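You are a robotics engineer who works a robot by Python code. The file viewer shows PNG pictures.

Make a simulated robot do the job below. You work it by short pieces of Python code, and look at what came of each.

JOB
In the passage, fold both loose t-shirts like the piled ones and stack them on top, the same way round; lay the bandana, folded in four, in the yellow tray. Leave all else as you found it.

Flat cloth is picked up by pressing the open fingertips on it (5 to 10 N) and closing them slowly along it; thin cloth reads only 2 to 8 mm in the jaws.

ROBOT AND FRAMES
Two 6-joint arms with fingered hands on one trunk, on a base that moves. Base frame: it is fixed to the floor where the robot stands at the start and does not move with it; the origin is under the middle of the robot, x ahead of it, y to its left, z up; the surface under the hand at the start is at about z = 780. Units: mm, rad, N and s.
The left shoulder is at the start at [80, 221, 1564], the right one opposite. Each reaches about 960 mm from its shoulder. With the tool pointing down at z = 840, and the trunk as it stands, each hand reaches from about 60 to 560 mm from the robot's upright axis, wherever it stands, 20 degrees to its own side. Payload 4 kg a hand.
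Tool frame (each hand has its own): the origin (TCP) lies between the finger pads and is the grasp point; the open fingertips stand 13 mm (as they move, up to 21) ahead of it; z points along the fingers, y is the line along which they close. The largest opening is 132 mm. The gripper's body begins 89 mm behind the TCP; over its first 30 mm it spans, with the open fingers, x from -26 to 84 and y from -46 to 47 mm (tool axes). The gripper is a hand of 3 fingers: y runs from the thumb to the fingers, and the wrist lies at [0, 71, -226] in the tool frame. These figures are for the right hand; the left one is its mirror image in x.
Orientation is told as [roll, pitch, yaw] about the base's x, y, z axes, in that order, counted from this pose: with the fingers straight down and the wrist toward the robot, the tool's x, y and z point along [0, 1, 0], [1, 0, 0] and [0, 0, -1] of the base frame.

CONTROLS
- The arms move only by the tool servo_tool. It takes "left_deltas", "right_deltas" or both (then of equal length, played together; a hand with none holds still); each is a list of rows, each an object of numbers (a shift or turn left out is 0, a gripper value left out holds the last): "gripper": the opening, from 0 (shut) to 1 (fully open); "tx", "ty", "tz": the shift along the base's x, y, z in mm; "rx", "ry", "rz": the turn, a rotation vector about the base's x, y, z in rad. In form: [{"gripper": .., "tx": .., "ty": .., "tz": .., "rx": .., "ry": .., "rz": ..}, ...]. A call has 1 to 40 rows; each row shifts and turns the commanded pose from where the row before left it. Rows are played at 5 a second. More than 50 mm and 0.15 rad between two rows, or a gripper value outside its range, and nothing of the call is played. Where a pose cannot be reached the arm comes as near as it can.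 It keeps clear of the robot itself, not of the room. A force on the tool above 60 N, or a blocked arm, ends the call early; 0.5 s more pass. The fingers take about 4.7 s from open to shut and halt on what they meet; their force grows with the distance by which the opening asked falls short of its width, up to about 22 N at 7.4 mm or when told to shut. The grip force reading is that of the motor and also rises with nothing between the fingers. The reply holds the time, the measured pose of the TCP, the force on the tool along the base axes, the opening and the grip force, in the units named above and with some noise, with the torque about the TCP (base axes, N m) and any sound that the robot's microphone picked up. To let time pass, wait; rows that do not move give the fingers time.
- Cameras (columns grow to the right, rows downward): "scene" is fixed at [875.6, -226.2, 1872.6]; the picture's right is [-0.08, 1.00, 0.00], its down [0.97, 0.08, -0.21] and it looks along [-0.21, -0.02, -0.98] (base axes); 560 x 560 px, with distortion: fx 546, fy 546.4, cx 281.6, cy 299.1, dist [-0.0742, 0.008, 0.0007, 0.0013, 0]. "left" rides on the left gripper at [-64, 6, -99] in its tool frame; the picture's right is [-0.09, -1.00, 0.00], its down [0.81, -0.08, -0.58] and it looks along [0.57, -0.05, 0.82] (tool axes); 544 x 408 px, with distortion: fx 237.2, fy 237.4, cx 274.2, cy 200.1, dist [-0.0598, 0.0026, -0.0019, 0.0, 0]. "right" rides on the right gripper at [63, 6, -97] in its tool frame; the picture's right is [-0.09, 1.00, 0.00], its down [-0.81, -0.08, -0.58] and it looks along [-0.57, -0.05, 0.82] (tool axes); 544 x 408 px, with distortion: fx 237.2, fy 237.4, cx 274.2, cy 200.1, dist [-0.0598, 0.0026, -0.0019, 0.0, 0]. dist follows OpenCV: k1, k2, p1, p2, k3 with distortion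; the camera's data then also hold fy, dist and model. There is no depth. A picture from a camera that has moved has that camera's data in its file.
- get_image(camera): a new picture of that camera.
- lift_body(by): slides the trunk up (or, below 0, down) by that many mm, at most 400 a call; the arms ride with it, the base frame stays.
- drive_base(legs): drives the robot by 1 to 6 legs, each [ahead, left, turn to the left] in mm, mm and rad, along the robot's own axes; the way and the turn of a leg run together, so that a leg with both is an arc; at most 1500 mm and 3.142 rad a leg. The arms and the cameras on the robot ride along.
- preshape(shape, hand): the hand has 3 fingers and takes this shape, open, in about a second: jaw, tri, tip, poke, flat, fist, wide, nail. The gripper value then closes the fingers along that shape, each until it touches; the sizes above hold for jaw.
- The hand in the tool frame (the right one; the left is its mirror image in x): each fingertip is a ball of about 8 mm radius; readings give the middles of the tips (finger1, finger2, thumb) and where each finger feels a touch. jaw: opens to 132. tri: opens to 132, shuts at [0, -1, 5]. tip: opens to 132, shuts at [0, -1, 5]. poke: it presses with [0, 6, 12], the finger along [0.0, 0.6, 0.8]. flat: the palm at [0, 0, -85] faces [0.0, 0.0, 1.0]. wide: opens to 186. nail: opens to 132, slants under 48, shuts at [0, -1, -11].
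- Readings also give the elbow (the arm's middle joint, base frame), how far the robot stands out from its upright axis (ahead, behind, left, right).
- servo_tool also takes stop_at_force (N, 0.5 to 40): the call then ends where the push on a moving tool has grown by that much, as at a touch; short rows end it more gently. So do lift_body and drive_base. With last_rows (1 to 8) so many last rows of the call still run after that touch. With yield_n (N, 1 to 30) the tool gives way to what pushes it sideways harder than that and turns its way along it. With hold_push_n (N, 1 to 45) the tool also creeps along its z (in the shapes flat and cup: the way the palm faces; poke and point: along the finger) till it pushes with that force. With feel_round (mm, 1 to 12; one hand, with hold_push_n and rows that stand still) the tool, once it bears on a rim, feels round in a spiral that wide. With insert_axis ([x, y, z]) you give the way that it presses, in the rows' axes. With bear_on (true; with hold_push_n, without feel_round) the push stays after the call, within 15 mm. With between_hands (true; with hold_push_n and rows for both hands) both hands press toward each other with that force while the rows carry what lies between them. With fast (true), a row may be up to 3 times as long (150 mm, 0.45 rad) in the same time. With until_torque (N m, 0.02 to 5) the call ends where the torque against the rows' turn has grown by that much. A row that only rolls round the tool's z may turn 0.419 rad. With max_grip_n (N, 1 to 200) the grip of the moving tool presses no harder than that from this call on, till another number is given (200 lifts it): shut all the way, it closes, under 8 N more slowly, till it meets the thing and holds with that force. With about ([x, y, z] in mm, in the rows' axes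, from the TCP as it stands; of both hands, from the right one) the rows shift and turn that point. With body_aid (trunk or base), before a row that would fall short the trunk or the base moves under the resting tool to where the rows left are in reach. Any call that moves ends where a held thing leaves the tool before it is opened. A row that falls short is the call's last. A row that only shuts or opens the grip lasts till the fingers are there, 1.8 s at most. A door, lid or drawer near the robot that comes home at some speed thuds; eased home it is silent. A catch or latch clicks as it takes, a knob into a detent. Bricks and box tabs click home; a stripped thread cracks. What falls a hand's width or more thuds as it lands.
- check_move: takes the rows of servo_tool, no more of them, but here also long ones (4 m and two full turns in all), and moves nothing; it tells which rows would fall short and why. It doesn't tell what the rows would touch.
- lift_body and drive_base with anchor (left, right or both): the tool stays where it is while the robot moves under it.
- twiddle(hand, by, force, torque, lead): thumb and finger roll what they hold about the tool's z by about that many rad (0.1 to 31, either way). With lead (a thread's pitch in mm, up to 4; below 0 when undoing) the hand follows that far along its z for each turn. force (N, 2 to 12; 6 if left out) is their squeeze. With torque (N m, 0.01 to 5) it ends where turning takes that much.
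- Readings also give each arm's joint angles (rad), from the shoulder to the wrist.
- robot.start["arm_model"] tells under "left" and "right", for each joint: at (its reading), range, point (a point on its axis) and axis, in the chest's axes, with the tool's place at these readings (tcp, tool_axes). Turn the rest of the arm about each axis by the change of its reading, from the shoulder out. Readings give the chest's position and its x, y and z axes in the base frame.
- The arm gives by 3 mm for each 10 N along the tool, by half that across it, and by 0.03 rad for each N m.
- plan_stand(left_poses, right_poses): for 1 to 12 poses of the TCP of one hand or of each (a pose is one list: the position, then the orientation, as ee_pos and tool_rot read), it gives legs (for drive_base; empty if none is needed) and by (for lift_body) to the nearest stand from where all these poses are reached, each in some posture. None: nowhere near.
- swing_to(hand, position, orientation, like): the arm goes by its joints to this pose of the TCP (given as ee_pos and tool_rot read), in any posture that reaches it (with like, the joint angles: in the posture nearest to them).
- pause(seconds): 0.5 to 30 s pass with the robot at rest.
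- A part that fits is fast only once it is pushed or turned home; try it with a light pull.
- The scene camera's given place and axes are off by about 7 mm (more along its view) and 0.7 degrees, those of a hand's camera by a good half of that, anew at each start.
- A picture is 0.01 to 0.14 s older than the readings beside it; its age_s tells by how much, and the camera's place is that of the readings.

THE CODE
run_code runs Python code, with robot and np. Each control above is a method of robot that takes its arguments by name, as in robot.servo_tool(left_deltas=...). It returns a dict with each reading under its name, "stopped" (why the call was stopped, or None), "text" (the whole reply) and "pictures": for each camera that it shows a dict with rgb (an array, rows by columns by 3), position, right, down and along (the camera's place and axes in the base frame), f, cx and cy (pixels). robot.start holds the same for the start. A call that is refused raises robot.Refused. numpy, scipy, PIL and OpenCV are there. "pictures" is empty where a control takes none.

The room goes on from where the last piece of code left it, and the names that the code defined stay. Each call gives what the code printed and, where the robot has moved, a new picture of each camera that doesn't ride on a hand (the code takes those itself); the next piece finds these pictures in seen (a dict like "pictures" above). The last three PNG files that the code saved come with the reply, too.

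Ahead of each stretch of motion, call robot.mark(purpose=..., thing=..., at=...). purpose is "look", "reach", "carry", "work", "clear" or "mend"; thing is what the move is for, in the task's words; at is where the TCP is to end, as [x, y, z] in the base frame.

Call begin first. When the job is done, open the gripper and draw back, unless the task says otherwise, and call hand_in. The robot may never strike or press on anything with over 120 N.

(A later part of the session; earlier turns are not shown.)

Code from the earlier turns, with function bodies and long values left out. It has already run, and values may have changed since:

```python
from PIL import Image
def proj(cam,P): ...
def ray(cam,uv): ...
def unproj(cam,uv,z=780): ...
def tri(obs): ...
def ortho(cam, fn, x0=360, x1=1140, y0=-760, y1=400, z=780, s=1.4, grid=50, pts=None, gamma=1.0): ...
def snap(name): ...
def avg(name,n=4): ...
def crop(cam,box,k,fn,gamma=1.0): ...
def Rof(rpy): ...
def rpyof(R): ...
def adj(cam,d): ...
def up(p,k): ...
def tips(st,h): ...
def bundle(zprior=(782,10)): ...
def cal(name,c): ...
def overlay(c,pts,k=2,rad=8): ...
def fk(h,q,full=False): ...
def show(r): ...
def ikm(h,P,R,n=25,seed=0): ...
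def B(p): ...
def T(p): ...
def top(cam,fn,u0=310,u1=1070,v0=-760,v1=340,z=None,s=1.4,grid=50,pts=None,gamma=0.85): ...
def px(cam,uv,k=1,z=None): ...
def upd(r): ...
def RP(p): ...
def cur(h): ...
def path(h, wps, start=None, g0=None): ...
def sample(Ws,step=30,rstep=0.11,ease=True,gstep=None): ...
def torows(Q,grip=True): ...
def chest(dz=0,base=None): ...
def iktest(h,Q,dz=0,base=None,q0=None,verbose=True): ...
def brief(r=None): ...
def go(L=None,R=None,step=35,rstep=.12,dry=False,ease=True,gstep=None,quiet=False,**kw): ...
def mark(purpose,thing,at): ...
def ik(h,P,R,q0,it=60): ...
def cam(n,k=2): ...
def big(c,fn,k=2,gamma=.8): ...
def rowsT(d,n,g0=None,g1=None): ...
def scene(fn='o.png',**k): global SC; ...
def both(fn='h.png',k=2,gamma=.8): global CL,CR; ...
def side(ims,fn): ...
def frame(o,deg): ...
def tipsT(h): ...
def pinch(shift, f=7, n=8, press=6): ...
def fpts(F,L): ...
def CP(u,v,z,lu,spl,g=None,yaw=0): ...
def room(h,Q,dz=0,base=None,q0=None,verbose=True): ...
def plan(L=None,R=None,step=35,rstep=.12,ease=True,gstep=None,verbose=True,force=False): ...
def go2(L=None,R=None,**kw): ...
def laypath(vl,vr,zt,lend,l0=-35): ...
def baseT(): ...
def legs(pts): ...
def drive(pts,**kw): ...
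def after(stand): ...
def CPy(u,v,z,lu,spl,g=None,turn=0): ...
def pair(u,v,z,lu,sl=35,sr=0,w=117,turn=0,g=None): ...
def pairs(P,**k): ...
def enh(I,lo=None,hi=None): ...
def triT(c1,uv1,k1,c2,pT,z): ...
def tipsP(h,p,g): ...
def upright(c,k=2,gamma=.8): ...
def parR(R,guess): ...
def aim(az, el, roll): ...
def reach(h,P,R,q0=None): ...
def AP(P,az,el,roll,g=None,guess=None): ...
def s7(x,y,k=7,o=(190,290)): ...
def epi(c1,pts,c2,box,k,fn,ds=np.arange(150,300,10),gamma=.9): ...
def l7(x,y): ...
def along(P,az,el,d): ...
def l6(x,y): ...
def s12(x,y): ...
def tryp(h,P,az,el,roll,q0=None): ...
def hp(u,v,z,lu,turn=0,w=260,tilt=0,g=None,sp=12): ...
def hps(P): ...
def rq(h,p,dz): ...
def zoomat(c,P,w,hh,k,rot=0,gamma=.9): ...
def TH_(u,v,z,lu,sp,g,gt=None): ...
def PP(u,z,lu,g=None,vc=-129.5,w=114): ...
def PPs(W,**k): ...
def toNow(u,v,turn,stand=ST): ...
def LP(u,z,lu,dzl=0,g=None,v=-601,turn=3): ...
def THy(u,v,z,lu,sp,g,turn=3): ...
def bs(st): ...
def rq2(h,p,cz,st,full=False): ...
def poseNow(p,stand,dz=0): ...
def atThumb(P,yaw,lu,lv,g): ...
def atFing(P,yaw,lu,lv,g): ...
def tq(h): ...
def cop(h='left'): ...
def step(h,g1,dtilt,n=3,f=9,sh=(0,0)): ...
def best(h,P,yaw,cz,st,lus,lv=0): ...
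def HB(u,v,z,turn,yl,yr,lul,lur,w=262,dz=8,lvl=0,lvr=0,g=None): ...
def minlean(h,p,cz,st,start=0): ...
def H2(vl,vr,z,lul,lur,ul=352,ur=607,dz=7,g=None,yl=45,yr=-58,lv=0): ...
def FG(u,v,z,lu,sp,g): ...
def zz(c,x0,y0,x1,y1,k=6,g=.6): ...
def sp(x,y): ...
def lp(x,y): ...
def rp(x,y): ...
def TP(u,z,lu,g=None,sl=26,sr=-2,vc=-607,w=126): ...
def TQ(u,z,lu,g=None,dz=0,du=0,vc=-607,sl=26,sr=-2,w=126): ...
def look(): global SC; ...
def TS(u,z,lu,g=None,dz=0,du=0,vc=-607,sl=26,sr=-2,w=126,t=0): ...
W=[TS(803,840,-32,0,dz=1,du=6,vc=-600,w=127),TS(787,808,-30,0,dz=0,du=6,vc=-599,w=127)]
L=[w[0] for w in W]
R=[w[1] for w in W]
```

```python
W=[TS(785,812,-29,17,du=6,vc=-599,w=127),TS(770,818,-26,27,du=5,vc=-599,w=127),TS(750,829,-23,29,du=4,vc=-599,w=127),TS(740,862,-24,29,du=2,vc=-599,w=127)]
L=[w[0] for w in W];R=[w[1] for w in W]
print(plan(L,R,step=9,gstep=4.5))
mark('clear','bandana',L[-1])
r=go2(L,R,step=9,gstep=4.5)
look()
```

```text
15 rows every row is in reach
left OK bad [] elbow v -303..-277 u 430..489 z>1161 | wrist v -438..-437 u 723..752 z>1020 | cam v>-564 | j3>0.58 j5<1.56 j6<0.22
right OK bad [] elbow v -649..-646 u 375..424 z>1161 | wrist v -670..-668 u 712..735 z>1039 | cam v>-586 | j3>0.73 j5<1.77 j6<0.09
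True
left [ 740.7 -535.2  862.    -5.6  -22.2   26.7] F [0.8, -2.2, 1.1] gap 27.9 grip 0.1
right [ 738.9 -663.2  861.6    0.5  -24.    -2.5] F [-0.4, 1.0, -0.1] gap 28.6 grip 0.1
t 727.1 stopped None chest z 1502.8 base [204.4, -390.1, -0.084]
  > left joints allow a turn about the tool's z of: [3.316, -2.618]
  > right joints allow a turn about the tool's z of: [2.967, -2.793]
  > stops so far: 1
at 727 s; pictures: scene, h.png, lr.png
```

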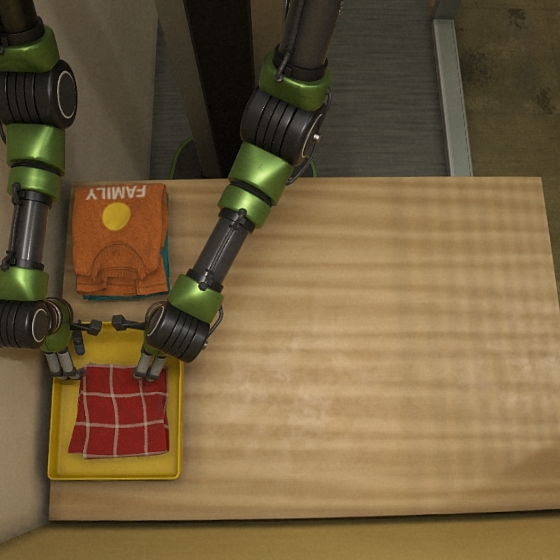

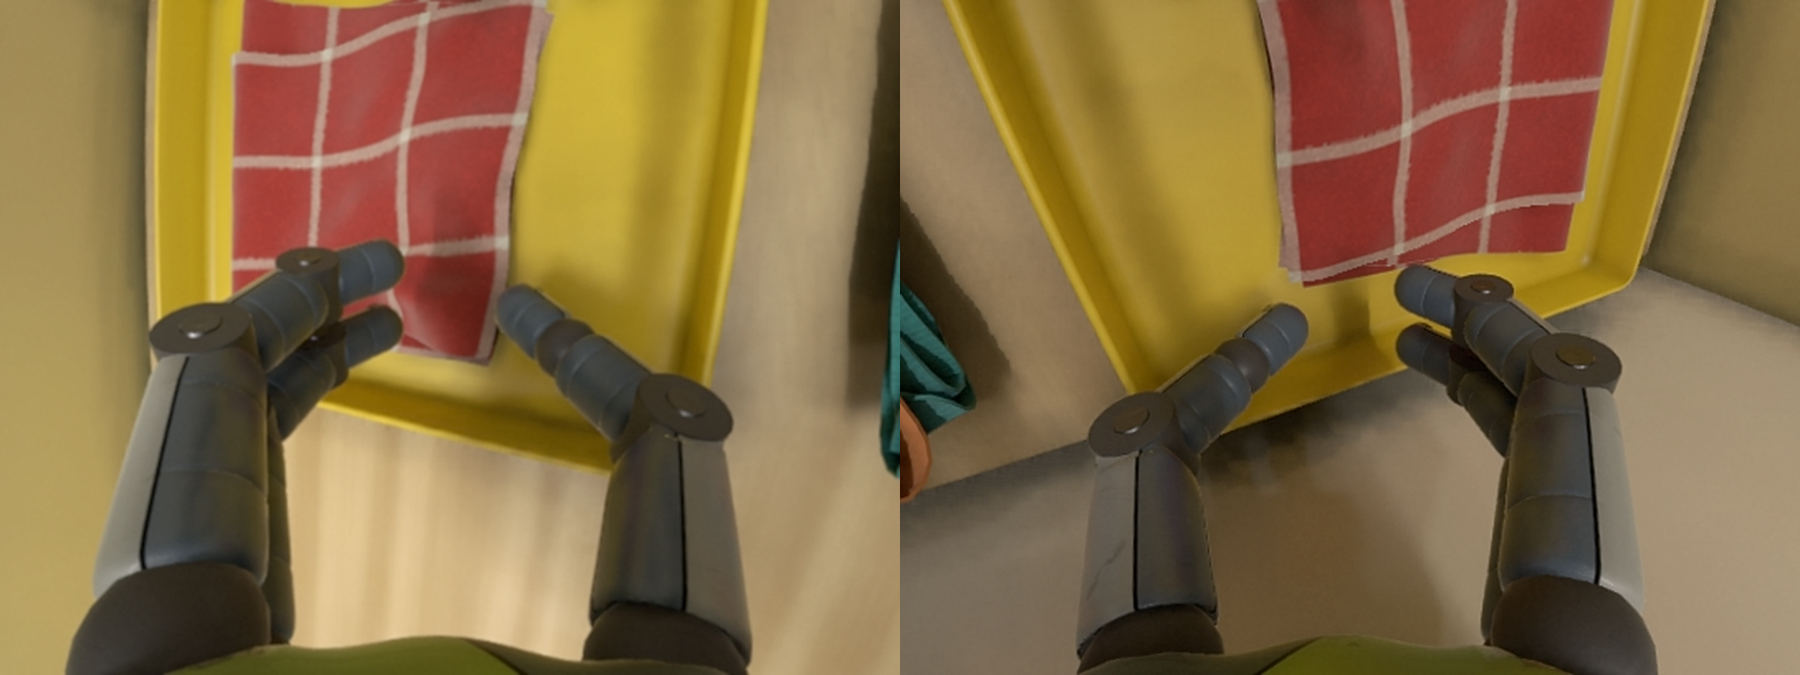

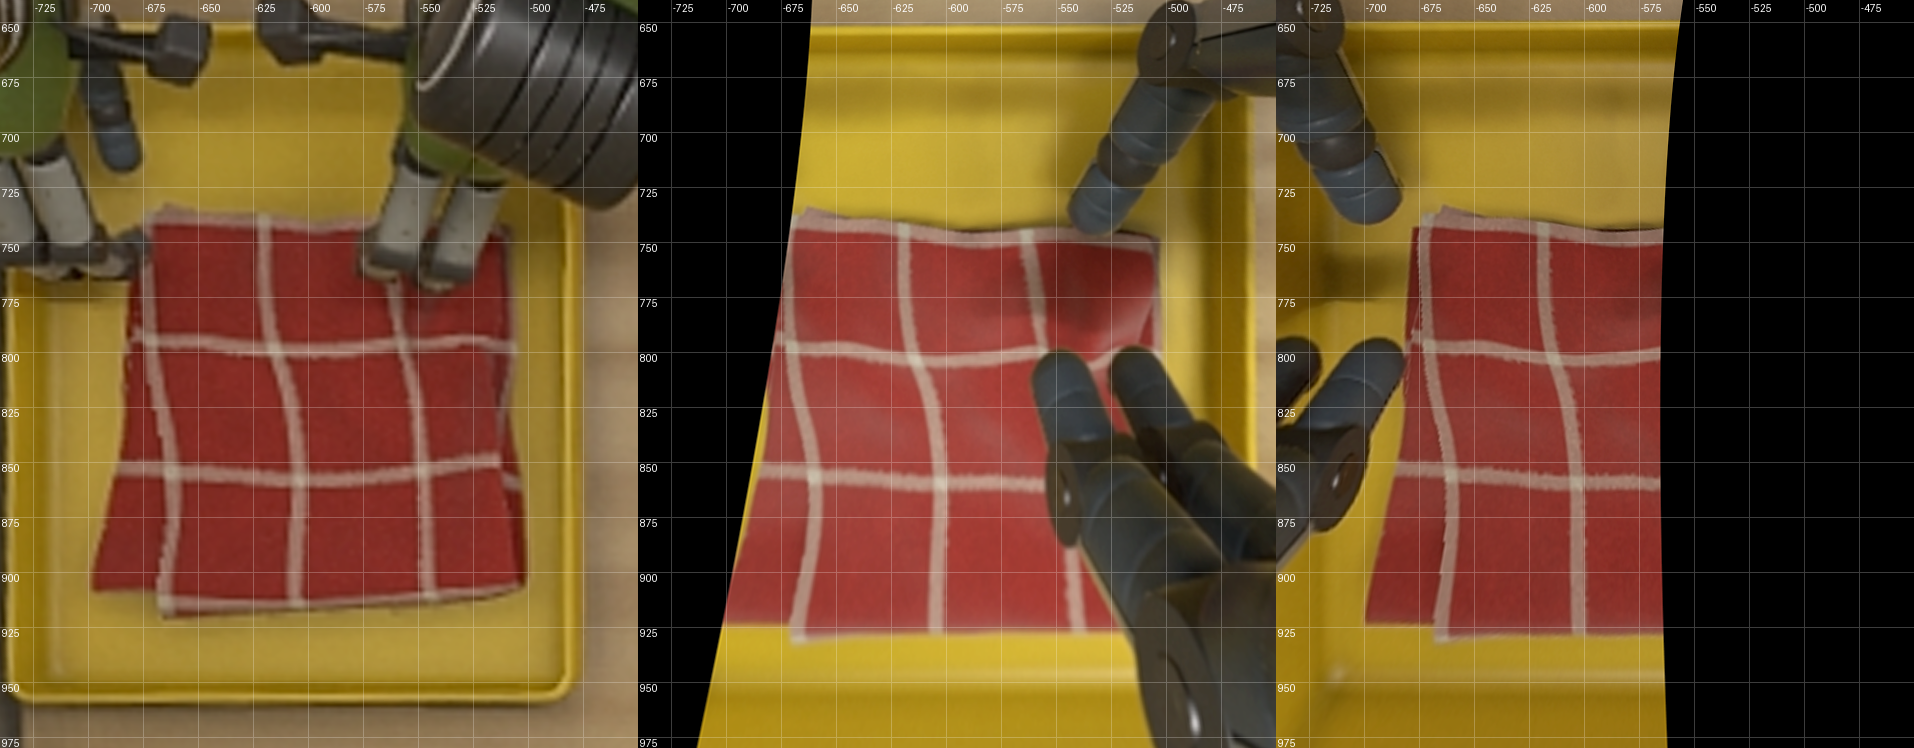

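```python
L=[CP(728,-520,930,-32,24,60),CP(670,-380,1060,-52,12,132)]
R=[CP(728,-660,930,-32,-2,60),CP(670,-600,1060,-56,-4,132)]
print(plan(L,R,step=26,gstep=5.6))
mark('clear','bandana',L[-1])
r=go2(L,R,step=26,gstep=5.6)
both('h.png')
```

```text
21 rows every row is in reach
left OK bad [] elbow v -277..-183 u 257..430 z>1124 | wrist v -436..-333 u 540..723 z>1076 | cam v>-563 | j3>1.08 j5<1.81 j6<0.39
right OK bad [] elbow v -647..-634 u 201..375 z>1124 | wrist v -673..-616 u 523..712 z>1096 | cam v>-588 | j3>1.14 j5<1.89 j6<0.10
True
left [ 669.1 -379.4 1060.2   -6.1  -51.    13.8] F [2.1, -3.0, 2.0] gap 130.9 grip 0.1
right [ 670.1 -599.4 1060.4    2.2  -56.    -4.6] F [-1.4, 2.2, 0.5] gap 131.9 grip 0.1
t 731.8 stopped None chest z 1502.8 base [204.4, -390.1, -0.084]
  > left joints allow a turn about the tool's z of: [3.491, -2.443]
  > right joints allow a turn about the tool's z of: [2.967, -2.967]
  > stops so far: 1
at 732 s; pictures: scene, h.png
```

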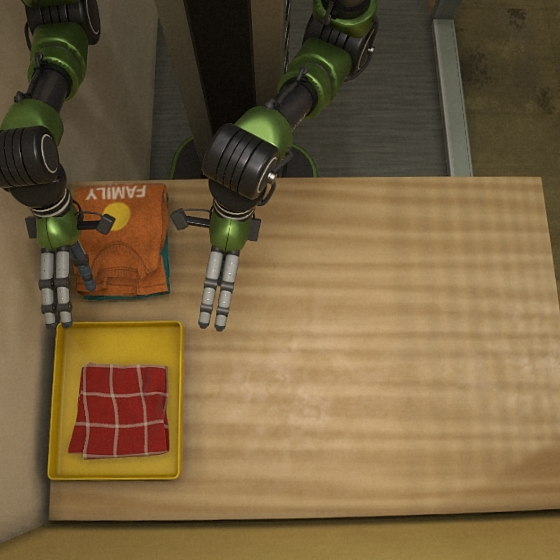

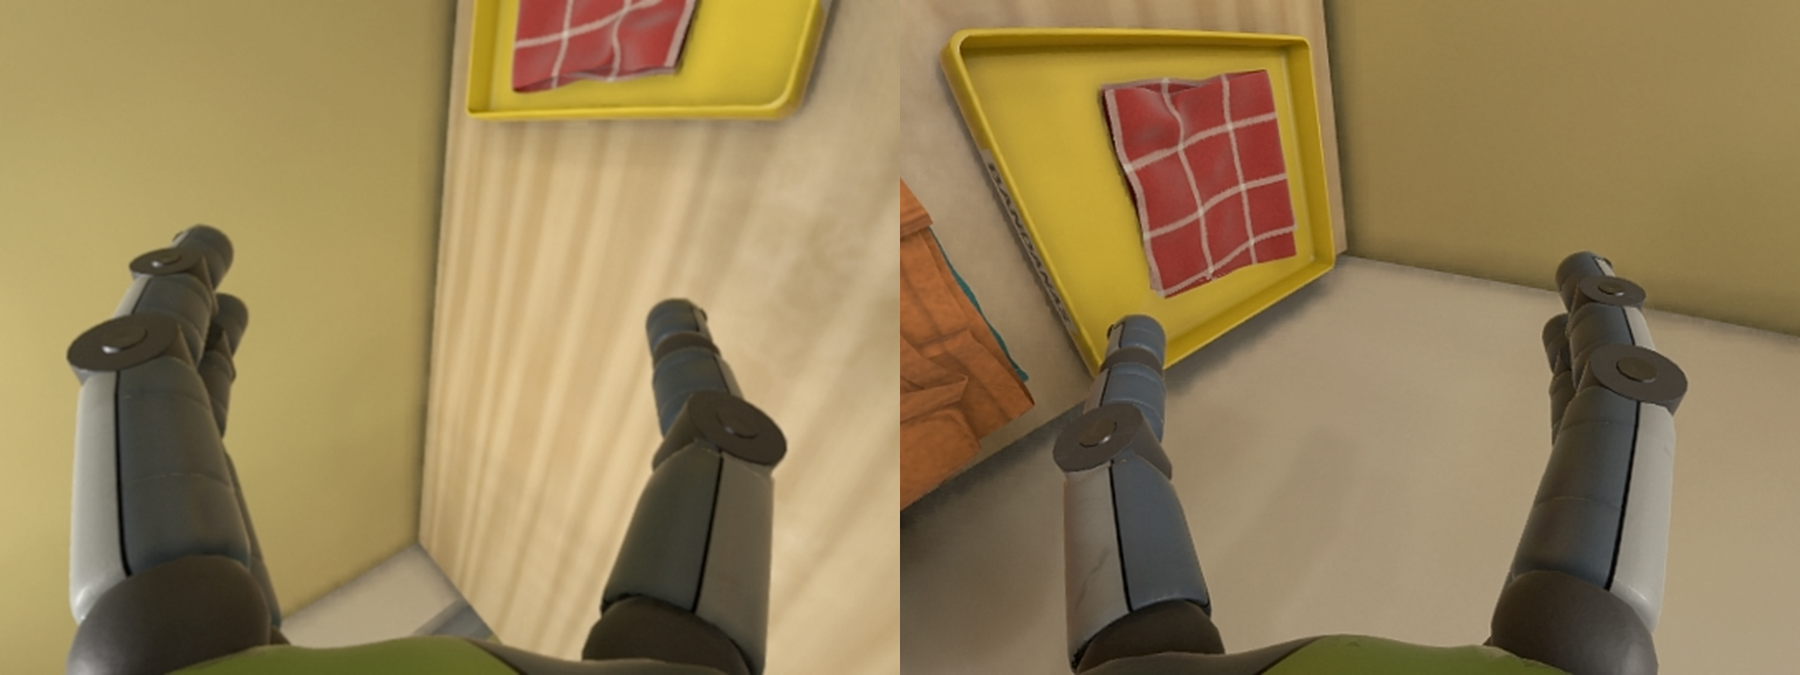

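```python
pts=[(110,-340,0),(10,-295,0)]
for p in pts: print(after(p))
a=after(pts[-1])
mark('clear','pile and tray',a['left tcp'])
r=drive(pts)
SC=cam('scene',5)
c0=robot.start['pictures']['scene']
A_=zz(c0,30,160,220,500,4,.85);B_=zz(SC,30,160,220,500,4,.85)
I=Image.new('RGB',(A_.width*2,A_.height));I.paste(A_,(0,0));I.paste(B_,(A_.width,0));I.save('cmp.png')
Image.fromarray(c0['rgb']).save('start.png')
both('h.png')
```

```text
{'left elbow': array([ 156., -104., 1126.]), 'left tcp': array([ 597., -230., 1060.]), 'right elbow': array([ 177., -560., 1124.]), 'right tcp': array([ 635., -446., 1060.])}
{'left elbow': array([  56.,  -59., 1126.]), 'left tcp': array([ 497., -185., 1060.]), 'right elbow': array([  77., -515., 1124.]), 'right tcp': array([ 535., -401., 1060.])}
left [ 499.1 -183.9 1059.9    3.7  -52.6    4.9] F [1.9, -2.8, 2.2] gap 130.9 grip 0.1
right [ 536.7 -400.5 1060.    11.9  -54.4  -13.9] F [-1.8, 1.6, 1.1] gap 131.9 grip 0.1
t 734.4 stopped None chest z 1502.8 base [33.8, -286.0, 0.09]
  > stops so far: 1
base (table frame) [   9.2 -287.8    0.3]
at 734 s; pictures: scene, cmp.png, start.png, h.png
```

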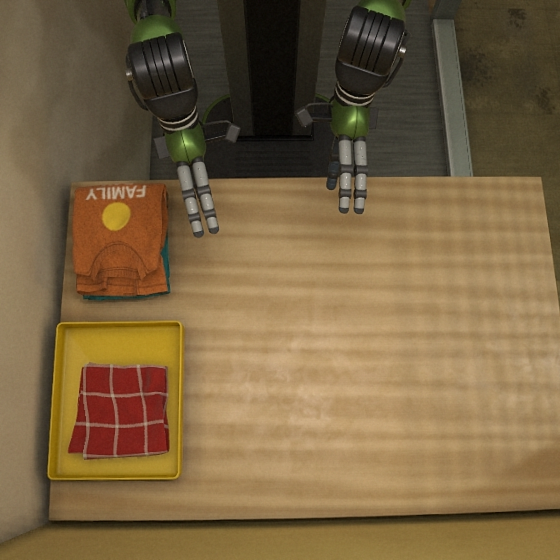

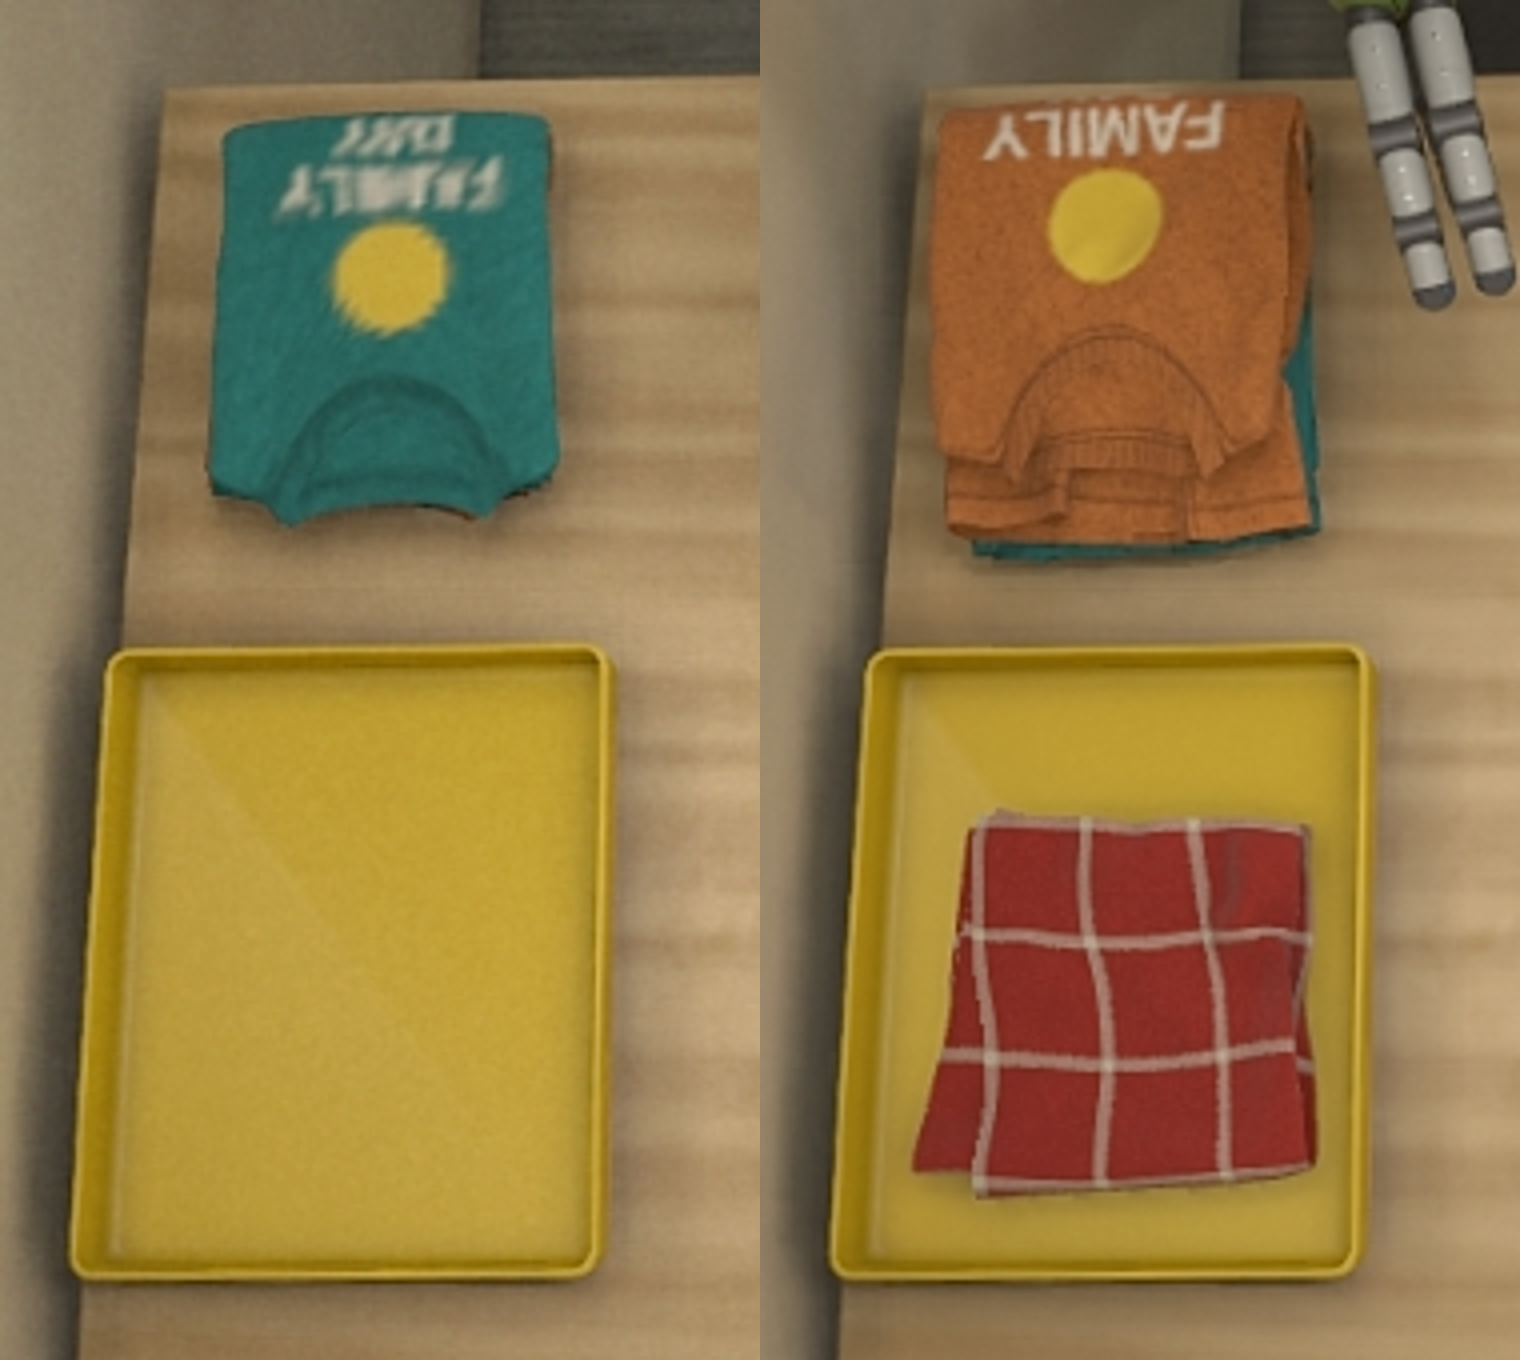

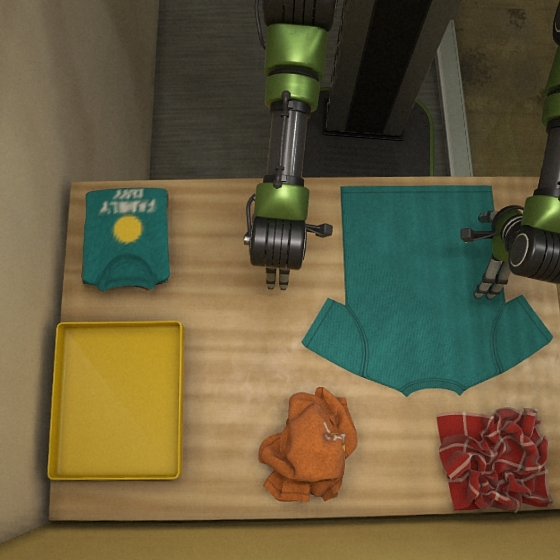

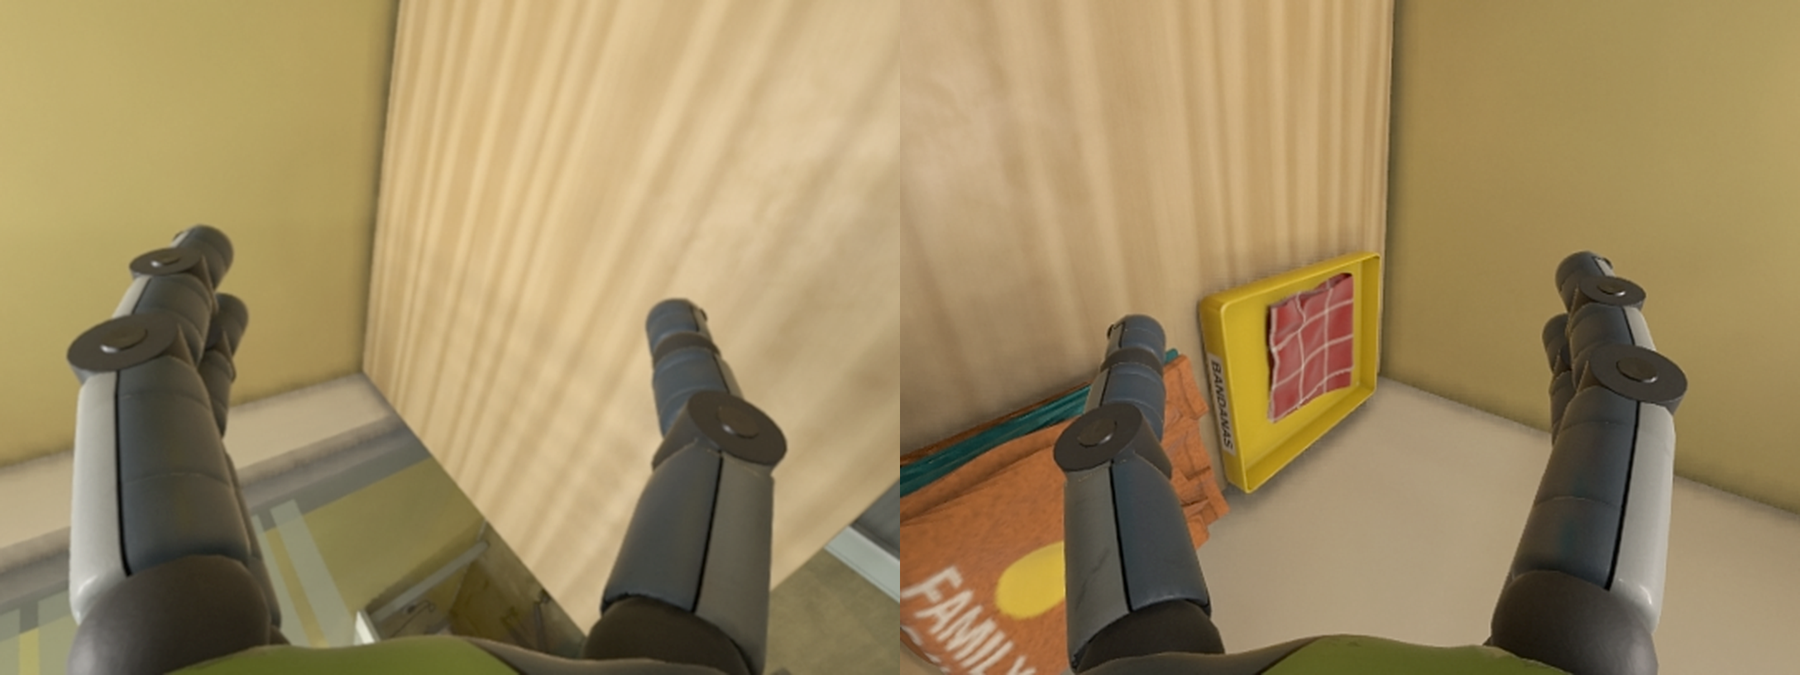

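Request:
hand_in()

```text
Handed in.
```

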